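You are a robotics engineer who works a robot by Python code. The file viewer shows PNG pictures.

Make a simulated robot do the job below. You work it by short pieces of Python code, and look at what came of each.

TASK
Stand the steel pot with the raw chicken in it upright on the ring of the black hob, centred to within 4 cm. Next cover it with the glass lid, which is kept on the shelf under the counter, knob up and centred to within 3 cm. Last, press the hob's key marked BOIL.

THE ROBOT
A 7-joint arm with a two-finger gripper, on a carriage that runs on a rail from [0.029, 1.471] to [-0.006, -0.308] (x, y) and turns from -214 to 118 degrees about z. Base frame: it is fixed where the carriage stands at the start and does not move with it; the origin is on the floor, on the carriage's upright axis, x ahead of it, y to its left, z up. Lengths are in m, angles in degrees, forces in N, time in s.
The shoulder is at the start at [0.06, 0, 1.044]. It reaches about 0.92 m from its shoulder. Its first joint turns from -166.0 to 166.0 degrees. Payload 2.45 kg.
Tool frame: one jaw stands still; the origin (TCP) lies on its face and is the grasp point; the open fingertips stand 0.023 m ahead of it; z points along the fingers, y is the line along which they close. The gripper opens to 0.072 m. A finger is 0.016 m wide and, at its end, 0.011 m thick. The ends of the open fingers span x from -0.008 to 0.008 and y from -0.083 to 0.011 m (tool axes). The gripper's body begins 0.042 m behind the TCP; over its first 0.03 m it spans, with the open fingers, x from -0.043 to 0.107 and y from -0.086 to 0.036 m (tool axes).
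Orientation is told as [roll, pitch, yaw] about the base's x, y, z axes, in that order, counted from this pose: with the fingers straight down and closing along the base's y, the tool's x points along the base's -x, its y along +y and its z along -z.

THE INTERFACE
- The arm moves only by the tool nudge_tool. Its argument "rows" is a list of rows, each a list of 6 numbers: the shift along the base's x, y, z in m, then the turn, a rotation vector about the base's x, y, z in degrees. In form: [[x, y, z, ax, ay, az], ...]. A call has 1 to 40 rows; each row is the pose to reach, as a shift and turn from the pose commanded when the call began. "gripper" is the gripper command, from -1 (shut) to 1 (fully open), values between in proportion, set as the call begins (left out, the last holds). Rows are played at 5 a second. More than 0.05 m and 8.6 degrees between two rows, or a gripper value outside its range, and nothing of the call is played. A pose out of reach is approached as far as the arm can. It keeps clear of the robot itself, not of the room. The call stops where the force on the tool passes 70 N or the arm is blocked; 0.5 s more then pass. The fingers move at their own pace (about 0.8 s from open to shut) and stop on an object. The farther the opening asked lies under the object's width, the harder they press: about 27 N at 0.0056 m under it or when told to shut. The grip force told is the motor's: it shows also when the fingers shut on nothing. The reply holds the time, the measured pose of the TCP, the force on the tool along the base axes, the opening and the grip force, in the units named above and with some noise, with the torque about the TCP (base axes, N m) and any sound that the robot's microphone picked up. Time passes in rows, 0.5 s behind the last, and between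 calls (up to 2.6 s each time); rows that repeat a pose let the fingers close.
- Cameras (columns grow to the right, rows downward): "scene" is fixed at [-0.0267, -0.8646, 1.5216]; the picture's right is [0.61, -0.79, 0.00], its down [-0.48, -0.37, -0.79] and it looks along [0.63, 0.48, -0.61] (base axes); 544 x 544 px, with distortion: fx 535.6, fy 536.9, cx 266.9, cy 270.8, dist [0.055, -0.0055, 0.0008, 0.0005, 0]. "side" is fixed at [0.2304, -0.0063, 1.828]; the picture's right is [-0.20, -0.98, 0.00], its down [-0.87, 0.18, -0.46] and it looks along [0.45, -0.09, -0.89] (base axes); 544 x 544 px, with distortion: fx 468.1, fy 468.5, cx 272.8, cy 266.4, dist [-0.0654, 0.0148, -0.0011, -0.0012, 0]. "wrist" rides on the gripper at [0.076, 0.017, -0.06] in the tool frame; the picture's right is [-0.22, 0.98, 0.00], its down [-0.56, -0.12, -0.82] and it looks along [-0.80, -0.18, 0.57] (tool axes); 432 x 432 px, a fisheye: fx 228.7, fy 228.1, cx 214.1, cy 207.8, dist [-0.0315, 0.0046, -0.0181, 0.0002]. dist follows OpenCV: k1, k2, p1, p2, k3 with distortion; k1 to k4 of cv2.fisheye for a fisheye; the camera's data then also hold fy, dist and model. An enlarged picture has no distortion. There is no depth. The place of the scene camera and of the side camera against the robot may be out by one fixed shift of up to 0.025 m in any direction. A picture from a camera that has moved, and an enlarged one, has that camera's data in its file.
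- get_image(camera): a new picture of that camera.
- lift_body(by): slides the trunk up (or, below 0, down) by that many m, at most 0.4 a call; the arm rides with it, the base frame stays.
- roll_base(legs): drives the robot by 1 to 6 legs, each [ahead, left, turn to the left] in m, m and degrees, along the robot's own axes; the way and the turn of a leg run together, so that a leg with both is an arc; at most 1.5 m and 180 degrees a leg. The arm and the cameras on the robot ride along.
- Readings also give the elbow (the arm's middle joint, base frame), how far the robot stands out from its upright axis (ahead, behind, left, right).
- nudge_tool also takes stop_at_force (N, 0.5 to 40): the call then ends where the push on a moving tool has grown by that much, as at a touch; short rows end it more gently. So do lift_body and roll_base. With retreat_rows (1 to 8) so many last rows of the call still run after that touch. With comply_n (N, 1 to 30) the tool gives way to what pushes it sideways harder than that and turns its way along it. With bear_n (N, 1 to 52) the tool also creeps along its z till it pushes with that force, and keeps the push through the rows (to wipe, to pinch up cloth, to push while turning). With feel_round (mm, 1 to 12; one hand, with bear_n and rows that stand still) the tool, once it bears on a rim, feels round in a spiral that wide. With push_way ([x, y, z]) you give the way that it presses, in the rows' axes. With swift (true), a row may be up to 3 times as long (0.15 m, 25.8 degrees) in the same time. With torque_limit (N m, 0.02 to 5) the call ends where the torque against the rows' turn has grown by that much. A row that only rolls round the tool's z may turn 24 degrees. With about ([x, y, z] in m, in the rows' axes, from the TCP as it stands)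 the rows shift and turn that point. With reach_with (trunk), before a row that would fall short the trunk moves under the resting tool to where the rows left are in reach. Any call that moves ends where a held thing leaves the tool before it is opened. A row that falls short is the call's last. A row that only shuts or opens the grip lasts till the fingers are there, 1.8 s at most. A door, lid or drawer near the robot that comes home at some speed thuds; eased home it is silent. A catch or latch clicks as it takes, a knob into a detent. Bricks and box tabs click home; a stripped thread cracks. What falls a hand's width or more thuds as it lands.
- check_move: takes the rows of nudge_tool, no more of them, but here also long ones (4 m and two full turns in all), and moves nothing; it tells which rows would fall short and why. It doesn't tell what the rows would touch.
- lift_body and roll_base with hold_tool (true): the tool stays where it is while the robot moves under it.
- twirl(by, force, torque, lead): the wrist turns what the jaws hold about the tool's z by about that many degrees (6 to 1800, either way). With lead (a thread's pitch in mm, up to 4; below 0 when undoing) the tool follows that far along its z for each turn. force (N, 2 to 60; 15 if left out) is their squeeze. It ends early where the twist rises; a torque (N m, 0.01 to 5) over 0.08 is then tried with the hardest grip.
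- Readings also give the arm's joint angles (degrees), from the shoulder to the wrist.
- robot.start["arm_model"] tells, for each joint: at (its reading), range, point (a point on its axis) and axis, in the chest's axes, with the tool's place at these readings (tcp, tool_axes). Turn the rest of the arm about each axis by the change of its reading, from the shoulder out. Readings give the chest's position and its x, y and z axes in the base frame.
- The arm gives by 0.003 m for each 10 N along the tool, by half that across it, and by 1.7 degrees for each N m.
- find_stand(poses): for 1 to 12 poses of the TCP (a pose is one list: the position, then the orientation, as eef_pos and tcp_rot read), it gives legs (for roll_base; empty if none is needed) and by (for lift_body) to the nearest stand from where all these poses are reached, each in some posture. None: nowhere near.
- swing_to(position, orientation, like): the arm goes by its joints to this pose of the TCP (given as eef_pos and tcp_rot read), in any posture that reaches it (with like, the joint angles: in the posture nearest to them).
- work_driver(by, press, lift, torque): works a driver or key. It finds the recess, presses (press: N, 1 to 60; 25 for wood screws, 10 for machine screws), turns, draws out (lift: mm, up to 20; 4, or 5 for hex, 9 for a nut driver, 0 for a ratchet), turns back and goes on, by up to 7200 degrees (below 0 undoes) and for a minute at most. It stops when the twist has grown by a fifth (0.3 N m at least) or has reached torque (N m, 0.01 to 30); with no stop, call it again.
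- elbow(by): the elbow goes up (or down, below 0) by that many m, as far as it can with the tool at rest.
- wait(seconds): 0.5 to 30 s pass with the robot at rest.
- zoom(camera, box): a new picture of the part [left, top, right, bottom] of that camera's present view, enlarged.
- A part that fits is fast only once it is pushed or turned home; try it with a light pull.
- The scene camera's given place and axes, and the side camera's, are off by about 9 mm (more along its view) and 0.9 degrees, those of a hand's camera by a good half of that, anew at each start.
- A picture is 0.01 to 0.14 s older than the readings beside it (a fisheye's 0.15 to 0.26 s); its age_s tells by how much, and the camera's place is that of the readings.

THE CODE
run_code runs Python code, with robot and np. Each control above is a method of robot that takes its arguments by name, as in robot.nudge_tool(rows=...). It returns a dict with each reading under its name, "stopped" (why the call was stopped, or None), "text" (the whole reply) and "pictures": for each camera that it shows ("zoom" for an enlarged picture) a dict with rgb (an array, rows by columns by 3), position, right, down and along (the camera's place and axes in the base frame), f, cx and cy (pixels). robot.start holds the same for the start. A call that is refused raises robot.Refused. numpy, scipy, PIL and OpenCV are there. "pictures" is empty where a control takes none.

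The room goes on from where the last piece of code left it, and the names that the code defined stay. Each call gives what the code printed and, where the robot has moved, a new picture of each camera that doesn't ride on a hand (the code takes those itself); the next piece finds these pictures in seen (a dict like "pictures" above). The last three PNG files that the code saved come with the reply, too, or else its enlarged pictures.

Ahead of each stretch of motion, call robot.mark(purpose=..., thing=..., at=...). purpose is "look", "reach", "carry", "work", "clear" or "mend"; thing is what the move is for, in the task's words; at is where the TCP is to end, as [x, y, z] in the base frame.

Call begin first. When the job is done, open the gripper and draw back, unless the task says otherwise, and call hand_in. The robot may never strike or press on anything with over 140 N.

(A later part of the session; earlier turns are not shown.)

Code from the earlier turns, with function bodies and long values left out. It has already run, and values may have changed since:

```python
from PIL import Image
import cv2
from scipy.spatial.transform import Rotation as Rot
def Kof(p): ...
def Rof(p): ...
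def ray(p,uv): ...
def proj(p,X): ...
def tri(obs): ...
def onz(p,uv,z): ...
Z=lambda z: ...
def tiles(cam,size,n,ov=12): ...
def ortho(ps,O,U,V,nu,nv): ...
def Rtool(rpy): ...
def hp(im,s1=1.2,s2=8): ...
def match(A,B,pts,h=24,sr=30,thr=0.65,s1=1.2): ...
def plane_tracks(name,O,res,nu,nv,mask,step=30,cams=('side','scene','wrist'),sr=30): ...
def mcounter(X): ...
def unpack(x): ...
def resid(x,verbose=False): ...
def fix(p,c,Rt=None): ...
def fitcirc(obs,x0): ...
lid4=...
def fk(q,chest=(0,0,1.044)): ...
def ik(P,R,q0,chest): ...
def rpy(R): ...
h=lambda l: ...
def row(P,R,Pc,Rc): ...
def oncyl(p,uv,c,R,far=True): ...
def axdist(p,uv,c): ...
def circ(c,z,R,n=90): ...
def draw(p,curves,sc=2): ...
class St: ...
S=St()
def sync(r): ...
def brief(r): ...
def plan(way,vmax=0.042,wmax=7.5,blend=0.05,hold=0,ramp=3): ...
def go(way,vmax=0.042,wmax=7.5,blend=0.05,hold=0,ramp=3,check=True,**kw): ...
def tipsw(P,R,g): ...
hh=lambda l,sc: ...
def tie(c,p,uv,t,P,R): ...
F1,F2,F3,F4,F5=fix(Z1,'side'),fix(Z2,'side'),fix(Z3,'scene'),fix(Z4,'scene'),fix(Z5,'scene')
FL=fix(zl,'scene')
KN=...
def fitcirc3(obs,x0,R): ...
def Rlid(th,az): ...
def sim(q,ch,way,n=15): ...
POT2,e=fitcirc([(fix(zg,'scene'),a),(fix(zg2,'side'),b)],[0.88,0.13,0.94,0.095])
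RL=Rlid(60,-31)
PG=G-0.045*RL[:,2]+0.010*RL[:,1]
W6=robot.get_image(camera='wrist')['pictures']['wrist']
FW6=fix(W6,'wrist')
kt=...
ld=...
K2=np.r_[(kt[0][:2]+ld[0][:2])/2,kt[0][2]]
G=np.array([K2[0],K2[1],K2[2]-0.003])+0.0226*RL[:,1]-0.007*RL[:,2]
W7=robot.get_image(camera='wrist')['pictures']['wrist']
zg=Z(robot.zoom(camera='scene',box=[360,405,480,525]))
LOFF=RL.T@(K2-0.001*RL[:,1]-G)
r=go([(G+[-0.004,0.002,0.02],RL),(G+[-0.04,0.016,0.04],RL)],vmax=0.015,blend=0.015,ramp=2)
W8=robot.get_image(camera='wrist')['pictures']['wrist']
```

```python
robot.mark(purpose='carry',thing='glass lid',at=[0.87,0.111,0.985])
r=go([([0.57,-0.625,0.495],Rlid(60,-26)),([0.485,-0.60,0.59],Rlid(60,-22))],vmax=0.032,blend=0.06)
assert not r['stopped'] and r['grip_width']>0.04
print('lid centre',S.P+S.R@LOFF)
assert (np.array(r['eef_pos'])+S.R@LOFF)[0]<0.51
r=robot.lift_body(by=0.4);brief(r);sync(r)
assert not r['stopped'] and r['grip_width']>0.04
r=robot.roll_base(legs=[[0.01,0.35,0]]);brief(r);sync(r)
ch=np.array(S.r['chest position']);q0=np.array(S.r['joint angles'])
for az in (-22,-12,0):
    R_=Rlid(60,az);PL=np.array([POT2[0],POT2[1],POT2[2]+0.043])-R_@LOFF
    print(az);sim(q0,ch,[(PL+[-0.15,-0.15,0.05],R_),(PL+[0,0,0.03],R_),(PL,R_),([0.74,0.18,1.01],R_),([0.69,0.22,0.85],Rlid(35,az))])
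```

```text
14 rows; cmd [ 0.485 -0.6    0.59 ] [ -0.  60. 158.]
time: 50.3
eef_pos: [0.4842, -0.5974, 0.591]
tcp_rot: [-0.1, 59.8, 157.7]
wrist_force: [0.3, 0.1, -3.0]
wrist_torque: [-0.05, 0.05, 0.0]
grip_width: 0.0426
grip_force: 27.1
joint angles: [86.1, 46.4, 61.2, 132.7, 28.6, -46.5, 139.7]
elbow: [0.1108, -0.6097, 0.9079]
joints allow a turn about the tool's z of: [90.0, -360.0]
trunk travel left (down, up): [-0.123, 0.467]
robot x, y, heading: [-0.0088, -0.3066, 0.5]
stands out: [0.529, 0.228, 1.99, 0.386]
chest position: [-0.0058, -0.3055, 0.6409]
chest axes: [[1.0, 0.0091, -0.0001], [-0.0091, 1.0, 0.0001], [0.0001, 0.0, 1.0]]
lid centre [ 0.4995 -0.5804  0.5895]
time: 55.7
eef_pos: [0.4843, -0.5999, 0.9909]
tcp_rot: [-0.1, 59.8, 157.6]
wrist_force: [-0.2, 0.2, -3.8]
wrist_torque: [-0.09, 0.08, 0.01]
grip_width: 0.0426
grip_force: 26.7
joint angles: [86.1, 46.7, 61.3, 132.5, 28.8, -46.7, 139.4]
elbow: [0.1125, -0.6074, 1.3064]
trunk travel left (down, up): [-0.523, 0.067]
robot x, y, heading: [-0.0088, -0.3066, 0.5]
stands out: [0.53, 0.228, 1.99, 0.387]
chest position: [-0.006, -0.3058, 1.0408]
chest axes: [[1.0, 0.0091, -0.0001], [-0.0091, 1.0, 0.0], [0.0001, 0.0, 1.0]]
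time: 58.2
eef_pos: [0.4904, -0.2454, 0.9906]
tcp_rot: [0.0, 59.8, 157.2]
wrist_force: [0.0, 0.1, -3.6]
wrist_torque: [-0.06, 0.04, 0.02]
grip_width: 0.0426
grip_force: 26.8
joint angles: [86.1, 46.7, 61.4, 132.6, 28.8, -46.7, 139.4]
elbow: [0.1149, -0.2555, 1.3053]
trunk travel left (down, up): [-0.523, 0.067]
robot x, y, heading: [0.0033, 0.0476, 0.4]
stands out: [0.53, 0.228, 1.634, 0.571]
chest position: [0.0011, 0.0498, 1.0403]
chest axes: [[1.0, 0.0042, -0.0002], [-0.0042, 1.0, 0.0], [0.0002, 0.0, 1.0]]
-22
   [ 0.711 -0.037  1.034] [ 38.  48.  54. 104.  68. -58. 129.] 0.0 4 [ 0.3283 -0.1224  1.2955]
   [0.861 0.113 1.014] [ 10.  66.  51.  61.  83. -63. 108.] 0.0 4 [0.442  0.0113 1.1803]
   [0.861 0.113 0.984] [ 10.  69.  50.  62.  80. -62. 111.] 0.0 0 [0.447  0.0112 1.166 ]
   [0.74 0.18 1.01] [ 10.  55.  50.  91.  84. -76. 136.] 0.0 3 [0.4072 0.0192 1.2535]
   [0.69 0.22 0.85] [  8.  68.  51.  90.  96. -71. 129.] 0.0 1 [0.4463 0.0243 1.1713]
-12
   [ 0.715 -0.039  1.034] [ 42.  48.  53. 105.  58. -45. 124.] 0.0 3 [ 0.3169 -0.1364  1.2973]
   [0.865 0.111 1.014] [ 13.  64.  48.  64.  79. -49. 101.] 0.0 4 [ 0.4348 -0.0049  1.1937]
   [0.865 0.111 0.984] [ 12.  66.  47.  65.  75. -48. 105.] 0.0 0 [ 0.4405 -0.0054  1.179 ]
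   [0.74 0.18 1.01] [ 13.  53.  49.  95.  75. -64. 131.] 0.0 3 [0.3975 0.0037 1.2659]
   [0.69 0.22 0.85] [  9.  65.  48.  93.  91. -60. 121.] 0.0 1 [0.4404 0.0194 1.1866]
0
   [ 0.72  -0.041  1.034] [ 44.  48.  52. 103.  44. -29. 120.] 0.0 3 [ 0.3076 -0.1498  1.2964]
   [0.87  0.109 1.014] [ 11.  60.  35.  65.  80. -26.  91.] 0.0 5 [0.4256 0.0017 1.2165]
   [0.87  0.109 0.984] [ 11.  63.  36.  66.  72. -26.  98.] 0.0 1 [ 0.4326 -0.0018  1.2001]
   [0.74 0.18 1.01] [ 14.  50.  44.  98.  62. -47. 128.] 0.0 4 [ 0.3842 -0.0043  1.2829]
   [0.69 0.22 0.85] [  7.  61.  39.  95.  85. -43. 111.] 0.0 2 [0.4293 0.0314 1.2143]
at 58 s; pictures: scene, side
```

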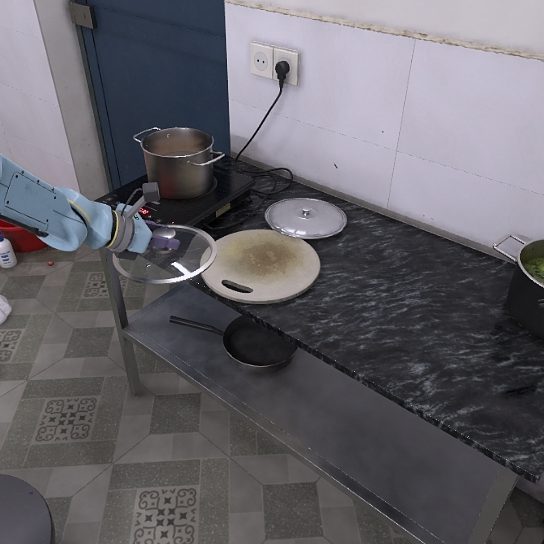

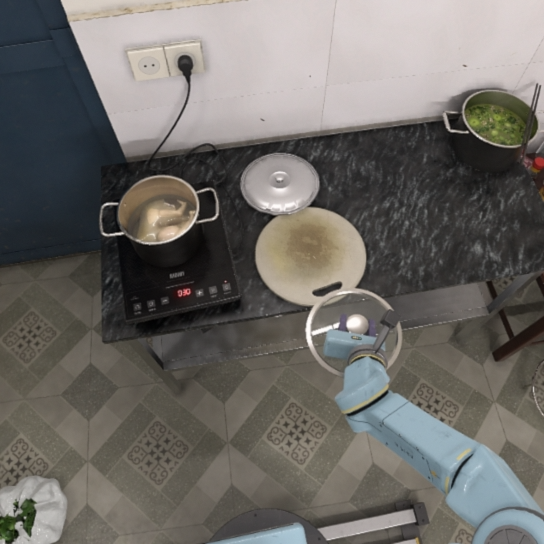

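```python
RL2=Rlid(60,-5);PL=np.array([POT2[0],POT2[1],POT2[2]+0.043])-RL2@LOFF
robot.mark(purpose='carry',thing='glass lid',at=[float(v) for v in PL])
r=go([(PL+[-0.14,-0.13,0.05],Rlid(60,-11)),(PL+[0,0,0.025],RL2)],vmax=0.034,blend=0.08,ramp=4)
zg=Z(robot.zoom(camera='scene',box=[115,80,235,200]));zg2=Z(robot.zoom(camera='side',box=[90,140,230,280]))
LC=S.P+S.R@LOFF
cs=[circ(LC[:2],LC[2]-0.041,0.0965)]
Image.fromarray(draw(fix(zg,'scene'),cs)).save('b.png')
Image.fromarray(draw(fix(zg2,'side'),cs)).save('c.png')
W9=robot.get_image(camera='wrist')['pictures']['wrist']
Image.fromarray(draw(fix(W9,'wrist'),cs+[circ(POT2[:2],POT2[2],0.0895)],2.5)).save('a.png')
```

```text
20 rows; cmd [0.8678 0.11   1.0087] [ -0.  60. 175.]
time: 62.9
eef_pos: [0.8681, 0.1081, 1.0113]
tcp_rot: [0.0, 60.0, 175.1]
wrist_force: [-0.3, 0.6, -3.3]
wrist_torque: [-0.09, -0.02, 0.01]
grip_width: 0.0426
grip_force: 26.7
joint angles: [14.2, 63.1, 45.4, 65.6, 77.1, -38.0, 95.2]
elbow: [0.4304, -0.0128, 1.1991]
joints allow a turn about the tool's z of: [80.0, -270.0]
trunk travel left (down, up): [-0.523, 0.067]
robot x, y, heading: [0.0033, 0.0481, 0.4]
stands out: [0.895, 0.228, 1.634, 0.571]
chest position: [0.0006, 0.0503, 1.0397]
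chest axes: [[1.0, 0.0042, -0.0002], [-0.0042, 1.0, 0.0], [0.0002, 0.0, 1.0]]
at 63 s; pictures: scene, side, b.png, c.png, a.png
```

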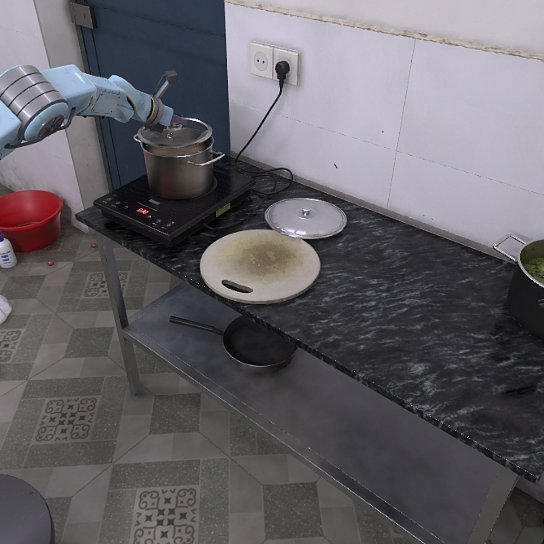

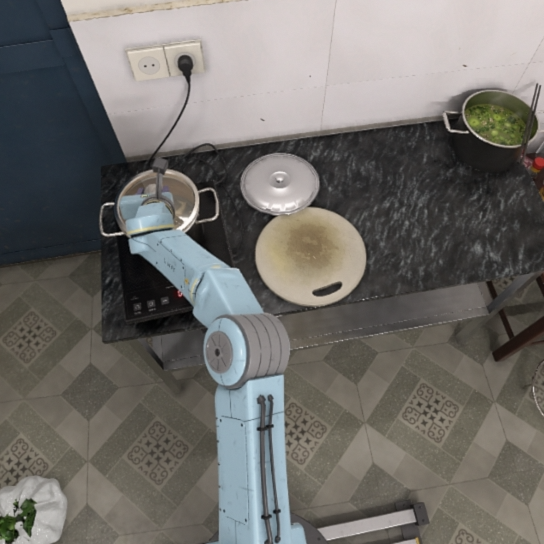

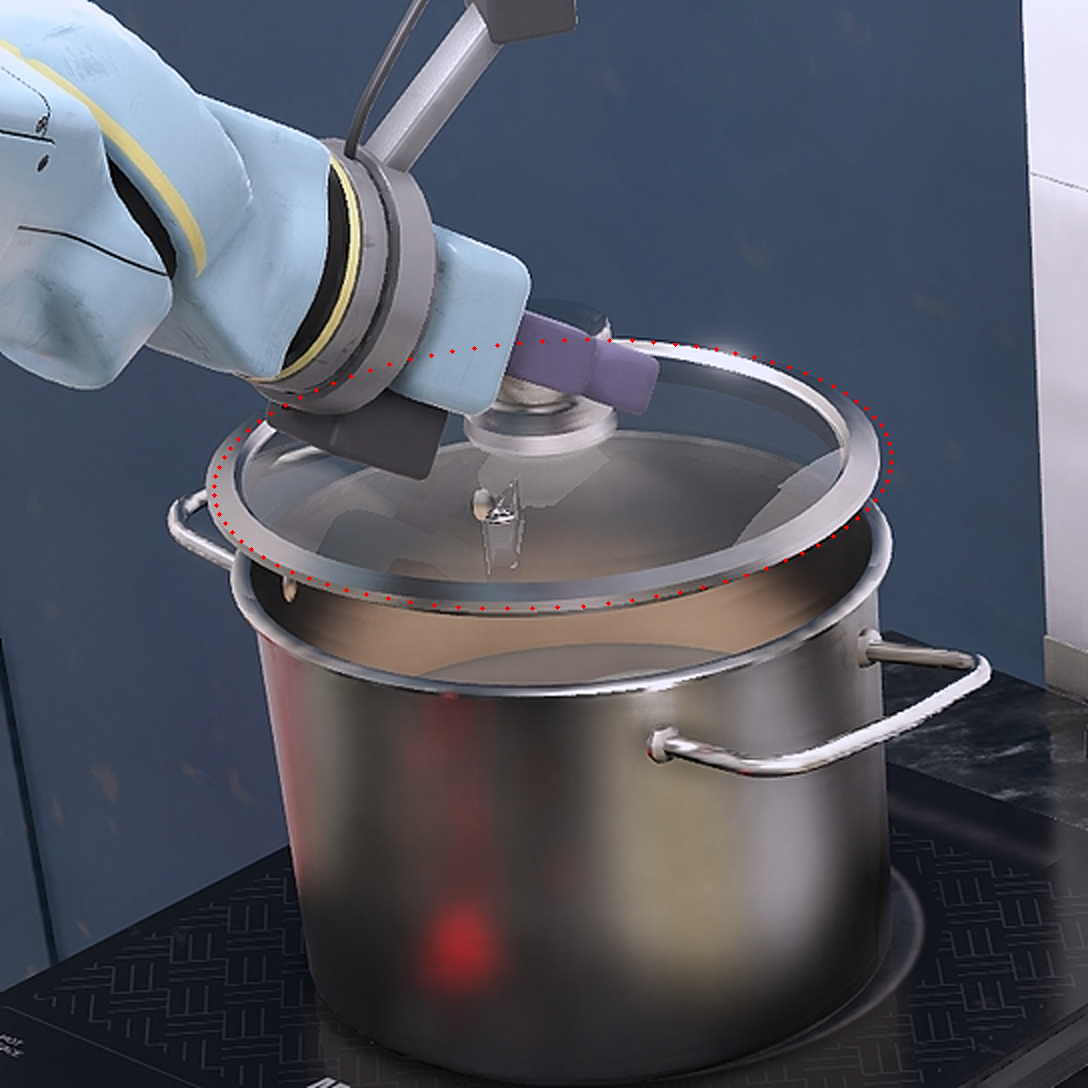

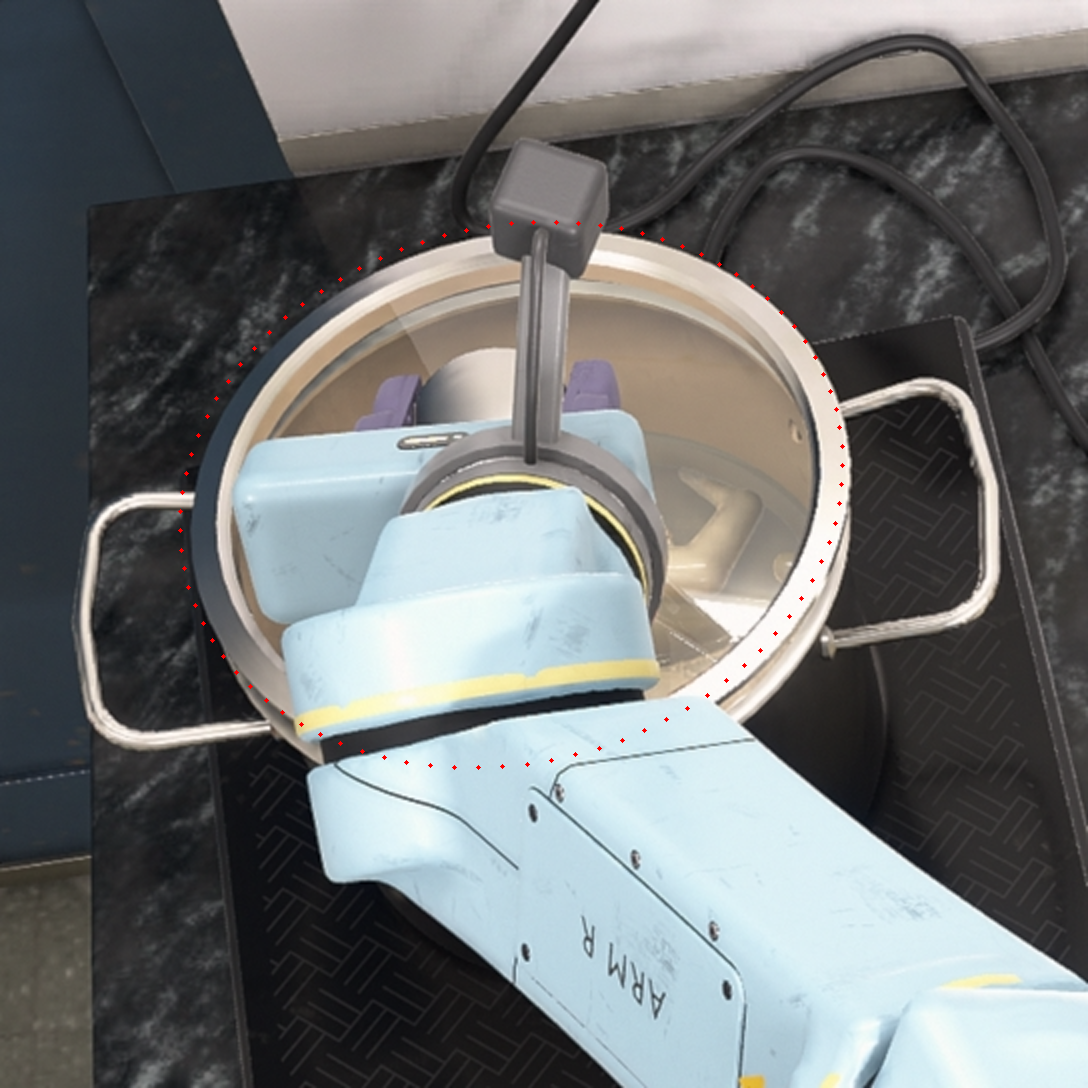

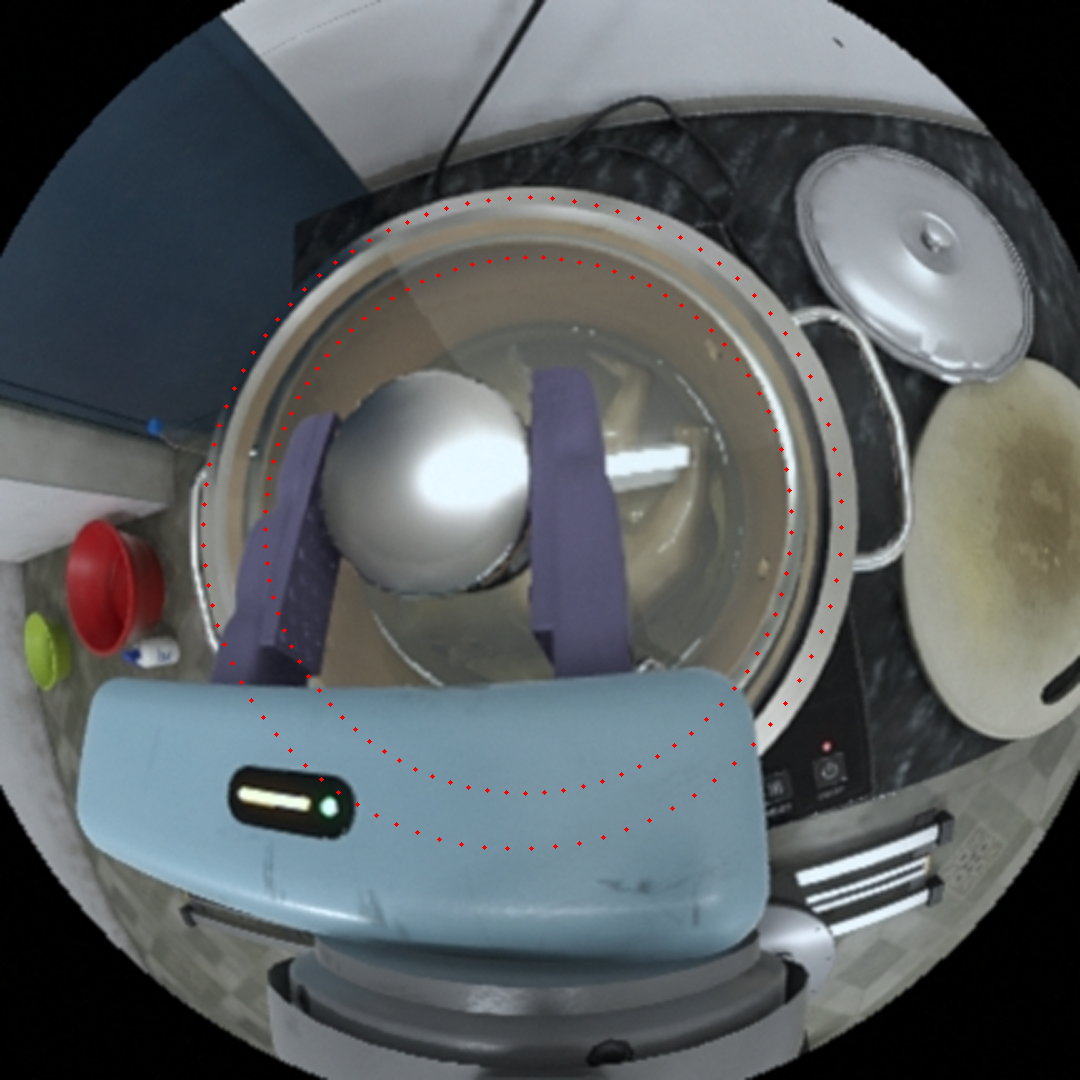

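```python
a=hh([(205,490),(222,441),(262,408),(640,338),(760,356),(845,400),(881,460),(850,521),(750,576),(620,602),(500,608),(370,594),(255,553)],2)
b=hh([(190,530),(213,430),(280,330),(380,262),(470,236),(630,235),(730,271),(810,350),(849,470),(830,575),(775,660),(728,700),(225,655),(275,720)],2)
x,e=fitcirc3([(fix(zg,'scene'),a),(fix(zg2,'side'),b)],[0.875,0.133,0.97],0.0962);print(x,e,np.degrees(x[3:]))
dxy=POT2[:2]-x[:2];gap=x[2]-POT2[2];print(dxy,gap)
assert np.linalg.norm(dxy)<0.008 and 0.02<gap<0.035 and np.abs(x[3:]).max()<0.05
Rc=Rot.from_rotvec([x[4],-x[3],0]).as_matrix()
c=x[:3];Pn=c+Rc@(S.P-c)+np.r_[dxy,0];Rn=Rc@S.R
robot.mark(purpose='carry',thing='glass lid',at=[float(v) for v in Pn-[0,0,gap-0.003]])
r=go([(Pn-[0,0,0.012],Rn),(Pn-[0,0,gap+0.002],Rn)],vmax=0.004,blend=0.004,ramp=2,stop_at_force=5)
zg=Z(robot.zoom(camera='scene',box=[115,80,235,200]));zg2=Z(robot.zoom(camera='side',box=[90,140,230,280]))
cs=[circ(POT2[:2],POT2[2]+0.003,0.0962)]
Image.fromarray(draw(fix(zg,'scene'),cs)).save('b.png')
Image.fromarray(draw(fix(zg2,'side'),cs)).save('c.png')
```

```text
[ 0.8705  0.1302  0.9703 -0.     -0.0138] 0.0028474378278495194 [-0.0005 -0.7935]
[0.0054 0.0028] 0.03014765438830902
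11 rows; cmd [0.8705 0.1119 0.9881] [  0.9  60.3 175.7]
time: 65.4
eef_pos: [0.8705, 0.1119, 0.9881]
tcp_rot: [0.9, 60.3, 175.7]
wrist_force: [1.6, 0.4, -2.9]
wrist_torque: [-0.06, 0.04, 0.0]
grip_width: 0.0426
grip_force: 27.2
joint angles: [13.8, 65.7, 45.9, 64.9, 73.1, -38.8, 97.8]
elbow: [0.4382, -0.0122, 1.1812]
joints allow a turn about the tool's z of: [80.0, -360.0]
trunk travel left (down, up): [-0.523, 0.067]
robot x, y, heading: [0.0033, 0.0481, 0.4]
stands out: [0.899, 0.228, 1.634, 0.571]
chest position: [0.0006, 0.0503, 1.0395]
chest axes: [[1.0, 0.0042, -0.0003], [-0.0042, 1.0, 0.0], [0.0003, 0.0, 1.0]]
stopped in row 10: the force on the tool changed by as much as was asked; the commanded pose now lies on the row's line, as far along as the tool got
at 65 s; pictures: scene, side, b.png, c.png
```

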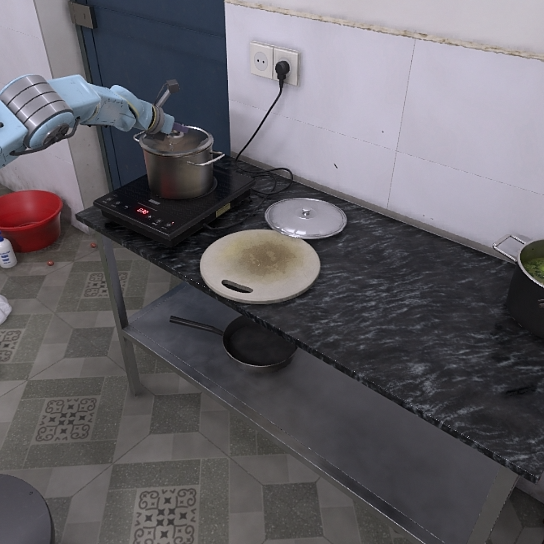

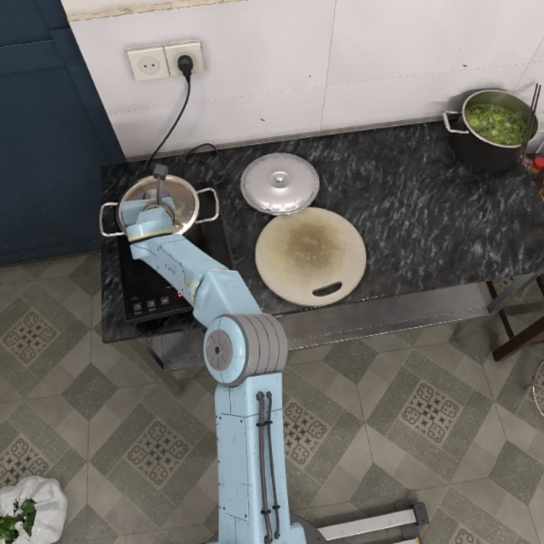

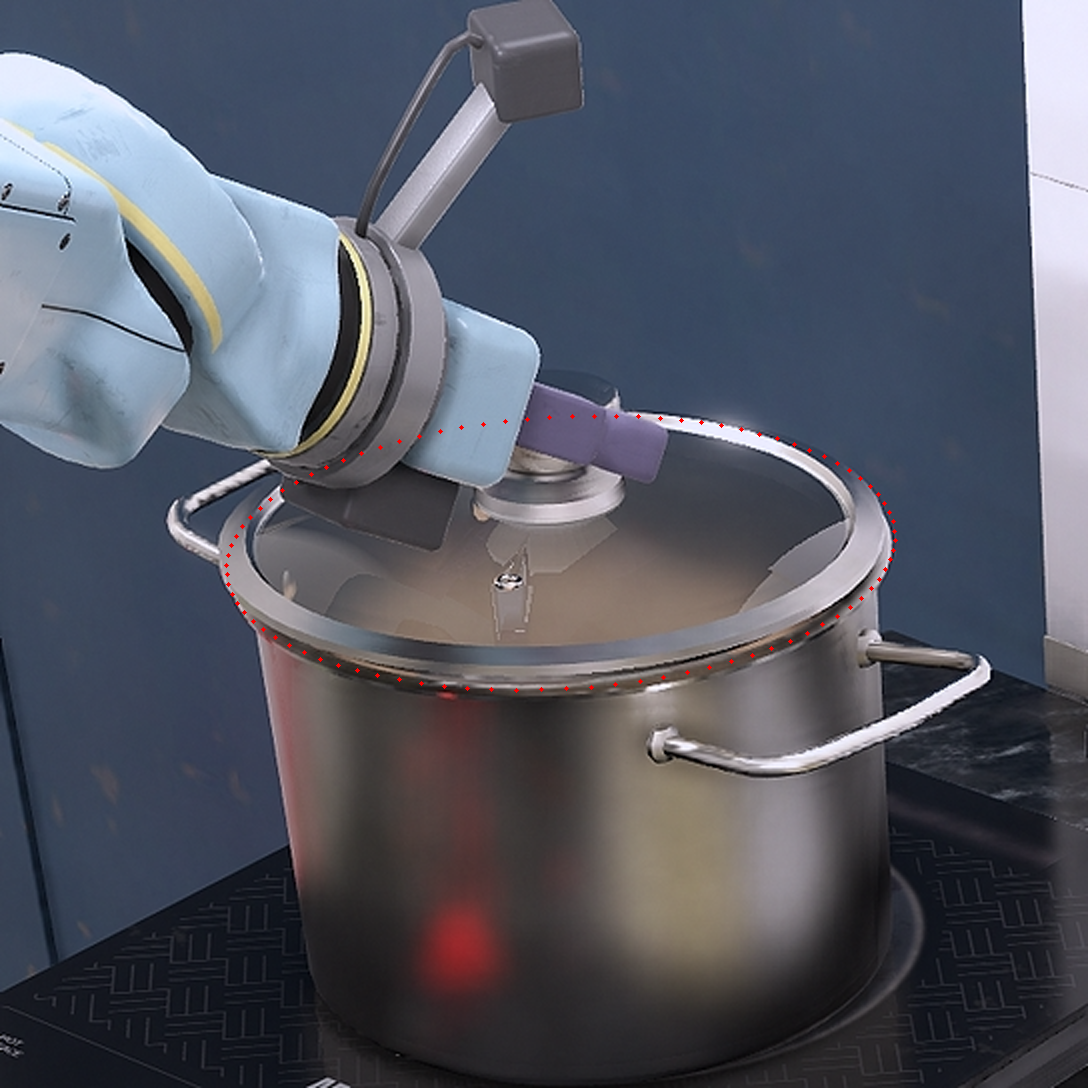

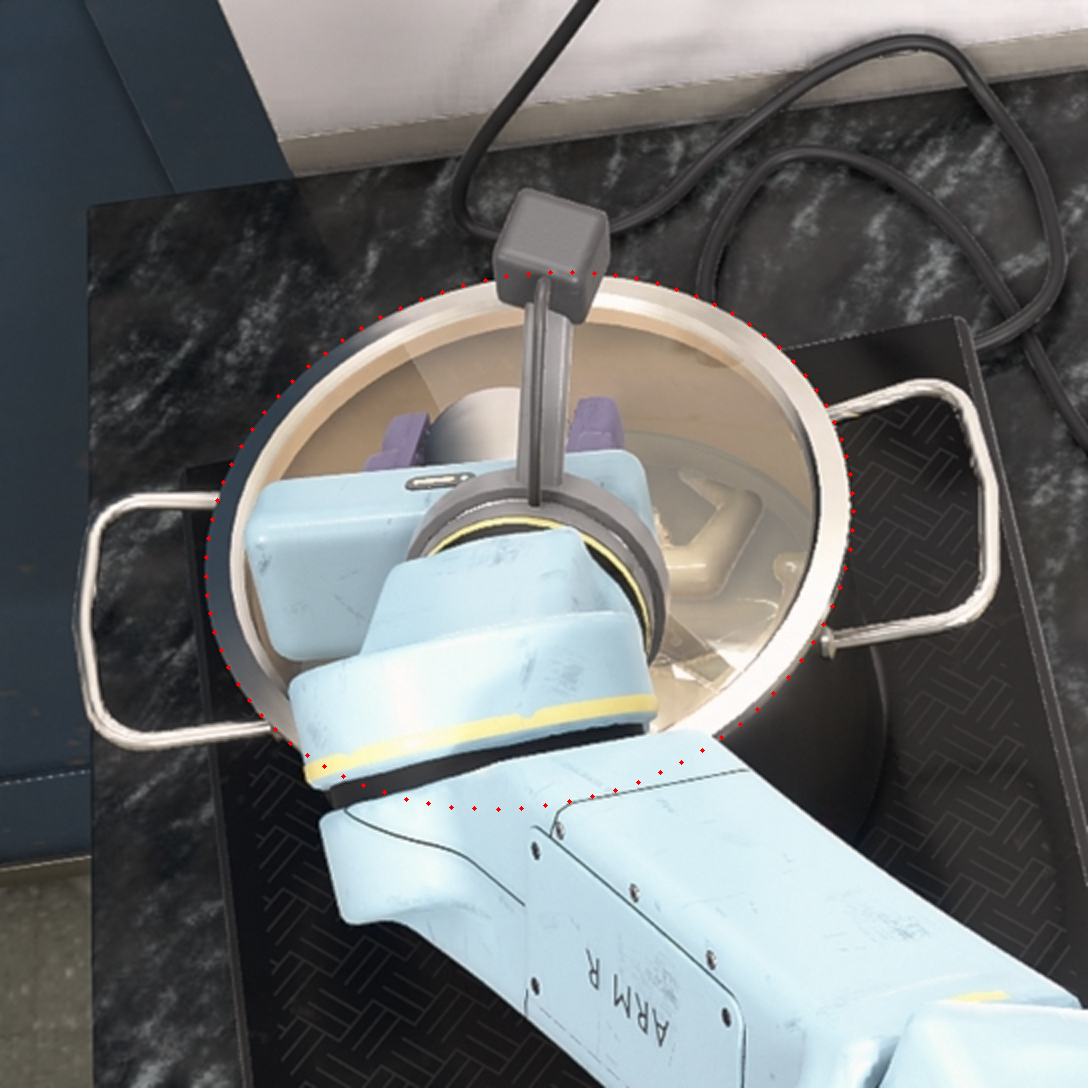

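```python
robot.mark(purpose='carry',thing='glass lid',at=[0.873,0.1115,0.984])
r=robot.nudge_tool(rows=[[0.002,-0.0005,-0.001,0,0,0],[0.0025,-0.0005,-0.0025,0,0,0],[0.0025,-0.0005,-0.004,0,0,0]]);brief(r);sync(r)
zg=Z(robot.zoom(camera='scene',box=[115,80,235,200]));zg2=Z(robot.zoom(camera='side',box=[90,140,230,280]))
Image.fromarray(draw(fix(zg,'scene'),[])).save('b.png')
Image.fromarray(draw(fix(zg2,'side'),cs)).save('c.png')
```

```text
time: 66.1
eef_pos: [0.8737, 0.1105, 0.9863]
tcp_rot: [2.8, 60.4, 177.6]
wrist_force: [0.7, 0.7, 2.6]
wrist_torque: [-0.4, 0.03, 0.03]
grip_width: 0.0426
grip_force: 26.4
joint angles: [13.3, 66.1, 45.5, 63.9, 73.4, -38.7, 96.6]
elbow: [0.4383, -0.0092, 1.1799]
joints allow a turn about the tool's z of: [80.0, -360.0]
trunk travel left (down, up): [-0.523, 0.067]
robot x, y, heading: [0.0015, 0.0531, 0.3]
stands out: [0.902, 0.228, 1.634, 0.572]
chest position: [0.0002, 0.0504, 1.0396]
chest axes: [[1.0, 0.0043, 0.0002], [-0.0043, 1.0, -0.0001], [-0.0002, 0.0001, 1.0]]
at 66 s; pictures: scene, side, b.png, c.png
```

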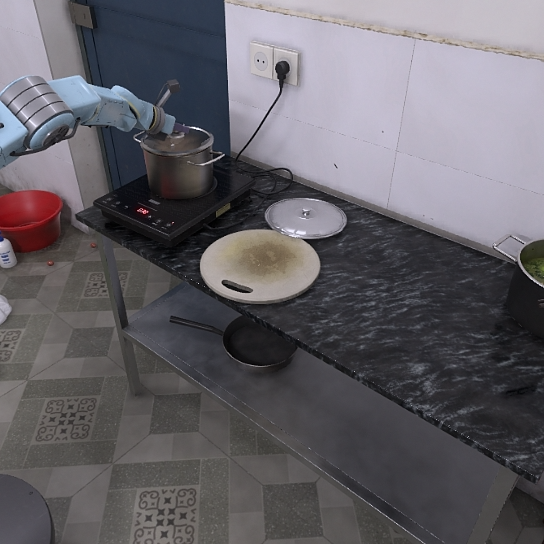

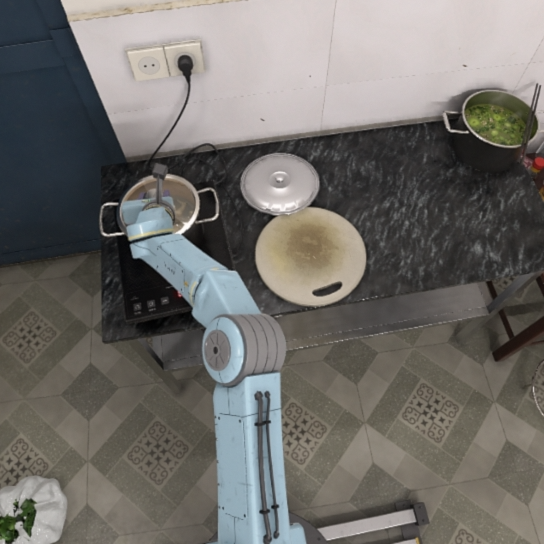

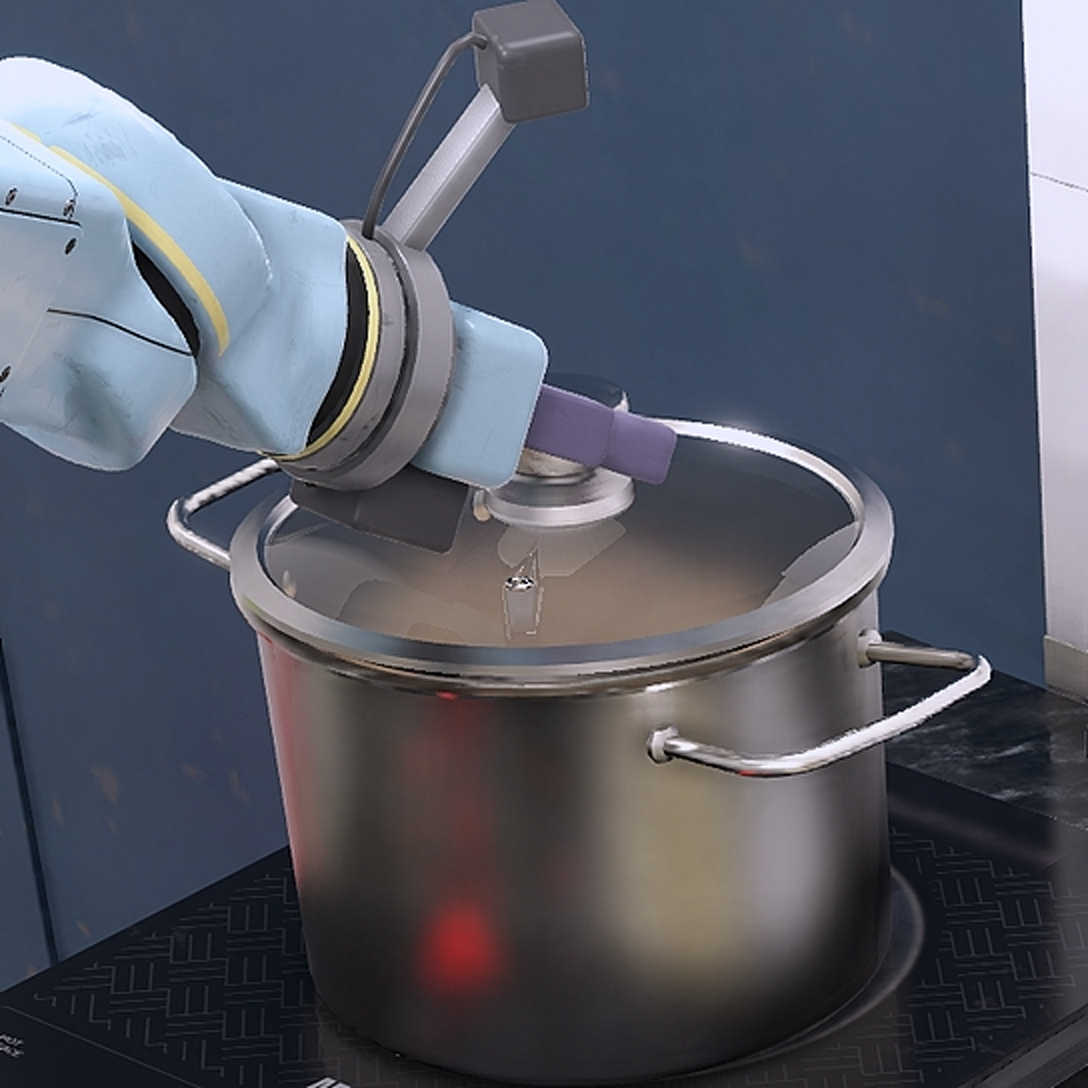

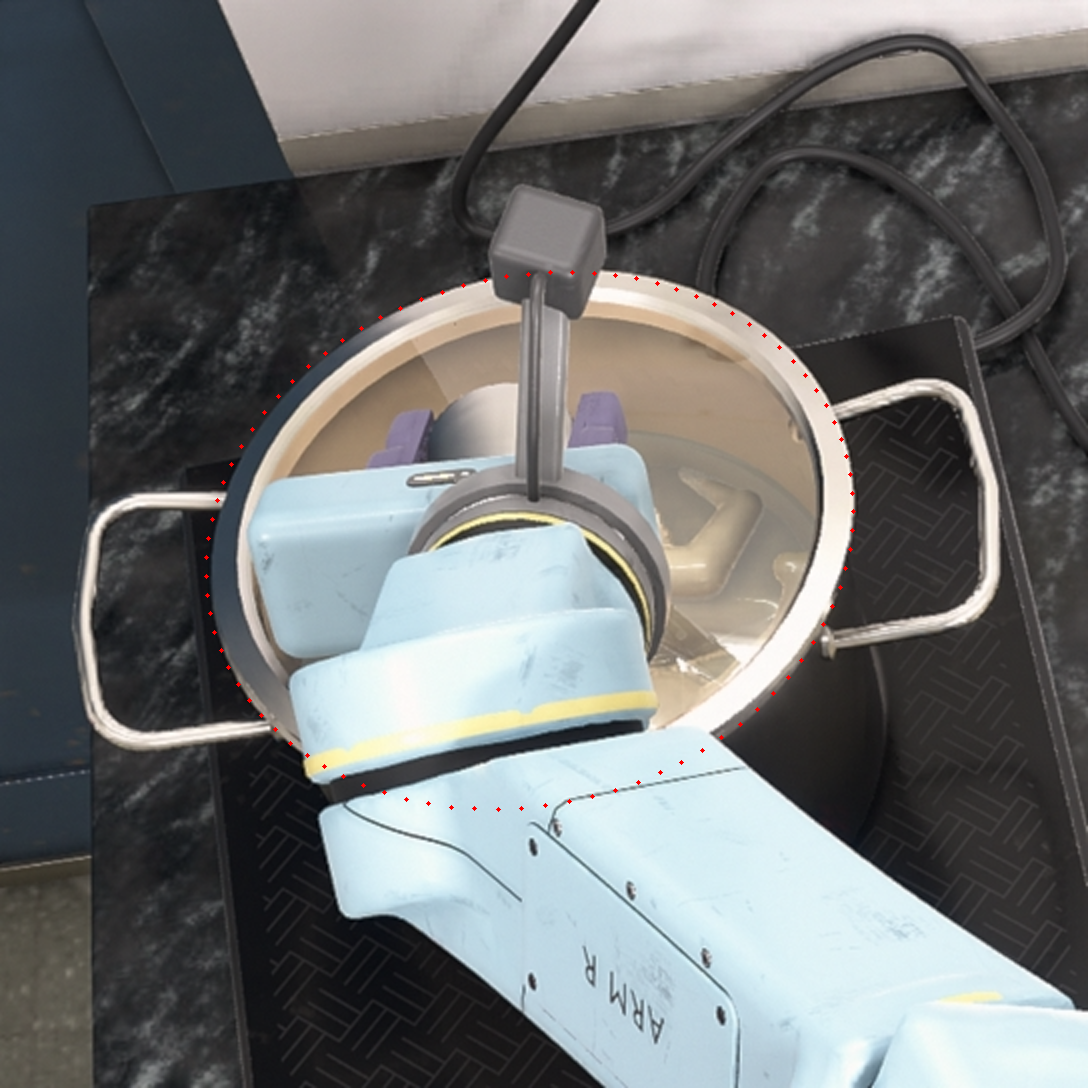

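```python
robot.mark(purpose='carry',thing='glass lid',at=[0.873,0.1135,0.983])
r=robot.nudge_tool(rows=[[-0.0005,0.0012,0,0,0,0],[-0.001,0.0025,-0.0005,0,0,0]]);brief(r);sync(r)
zg=Z(robot.zoom(camera='scene',box=[115,80,235,200]));zg2=Z(robot.zoom(camera='side',box=[90,140,230,280]))
Image.fromarray(draw(fix(zg,'scene'),[])).save('b.png')
Image.fromarray(draw(fix(zg2,'side'),cs)).save('c.png')
```

```text
time: 66.8
eef_pos: [0.8732, 0.112, 0.9854]
tcp_rot: [3.0, 60.4, 177.5]
wrist_force: [1.4, -1.0, 5.2]
wrist_torque: [-0.39, 0.07, 0.09]
grip_width: 0.0426
grip_force: 26.5
joint angles: [13.2, 66.1, 45.4, 63.9, 73.3, -39.0, 96.9]
elbow: [0.44, -0.0093, 1.1802]
joints allow a turn about the tool's z of: [80.0, -360.0]
trunk travel left (down, up): [-0.523, 0.067]
robot x, y, heading: [0.0015, 0.053, 0.3]
stands out: [0.901, 0.228, 1.634, 0.571]
chest position: [-0.0006, 0.05, 1.04]
chest axes: [[1.0, 0.0041, 0.0004], [-0.0041, 1.0, 0.0001], [-0.0004, -0.0001, 1.0]]
at 67 s; pictures: scene, side, b.png, c.png
```

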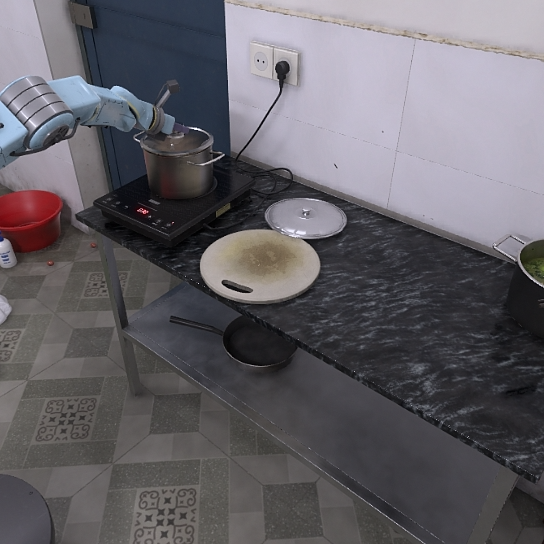

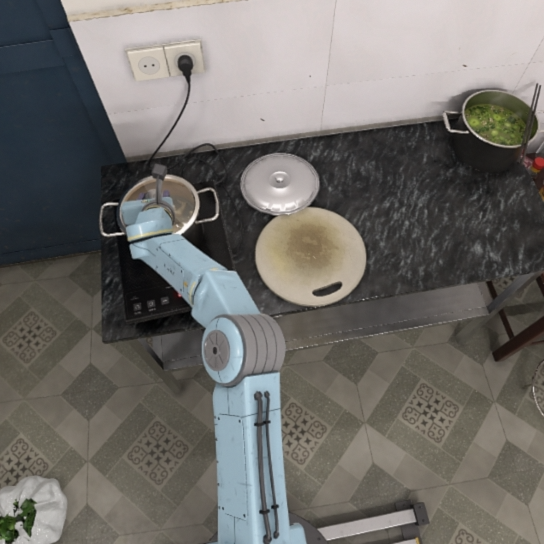

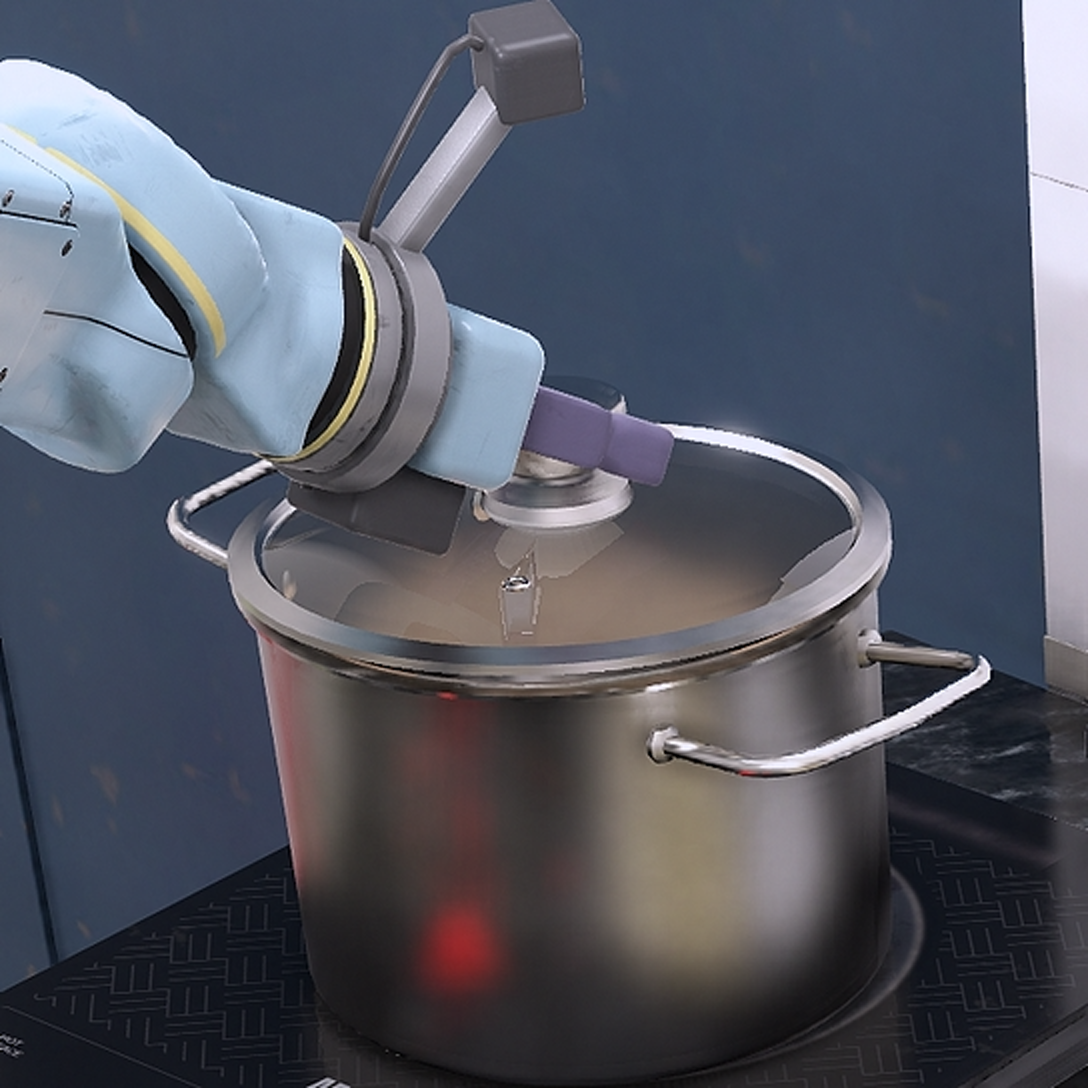

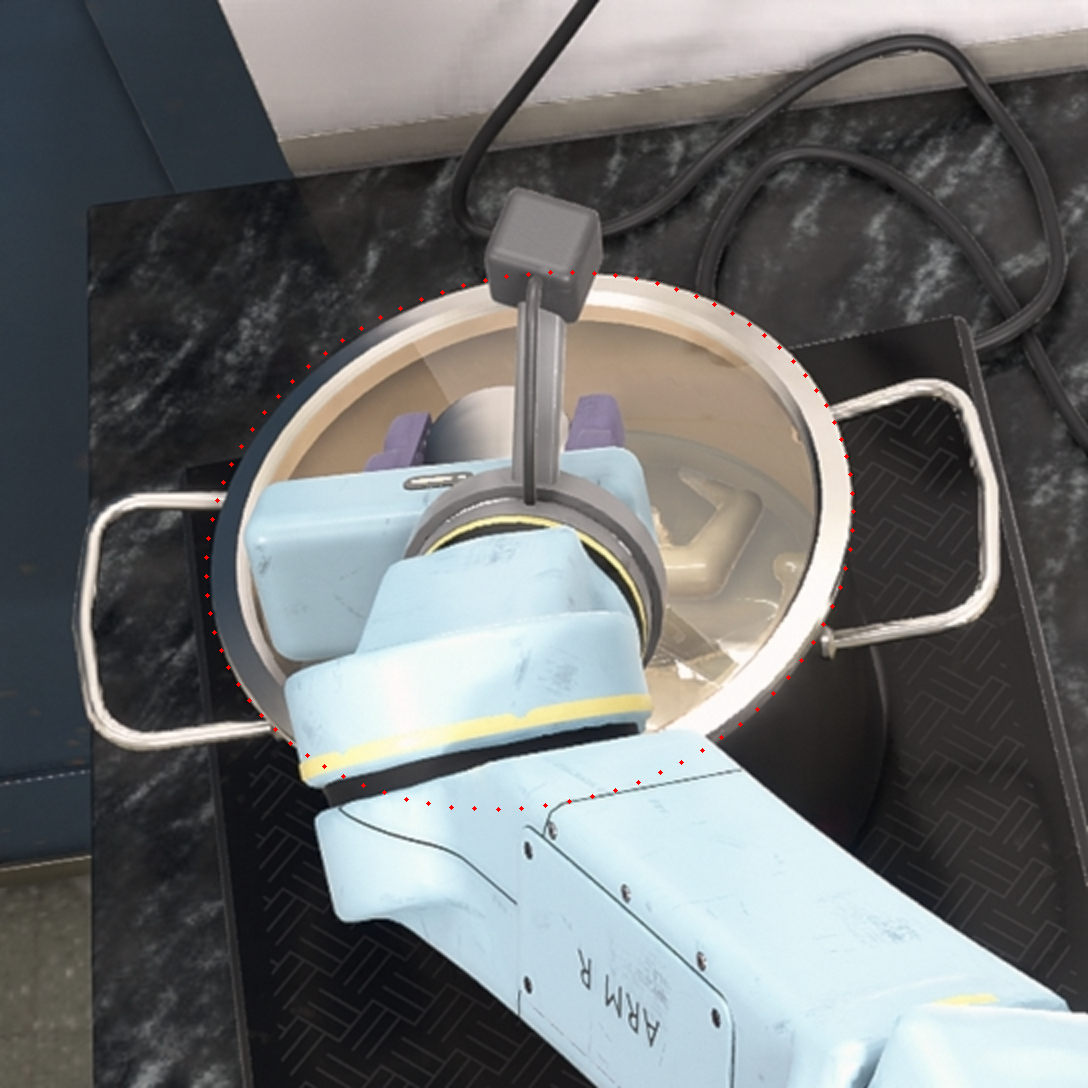

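```python
ims=[]
for cam,box in [('scene',[132,118,172,158]),('scene',[160,130,200,170]),('scene',[182,118,222,158]),('side',[108,195,148,235]),('side',[150,168,190,208]),('side',[172,192,212,232])]:
    ims.append(Z(robot.zoom(camera=cam,box=box)))
Image.fromarray(np.vstack([np.hstack([p['rgb'] for p in ims[:3]]),np.hstack([p['rgb'] for p in ims[3:]])])).save('a.png')
W10=robot.get_image(camera='wrist')['pictures']['wrist']
Image.fromarray(cv2.resize(np.hstack([W9['rgb'],W10['rgb']]),None,fx=1.8,fy=1.8,interpolation=cv2.INTER_CUBIC)).save('b.png')
```

```text
at 67 s; pictures: a.png, b.png
```

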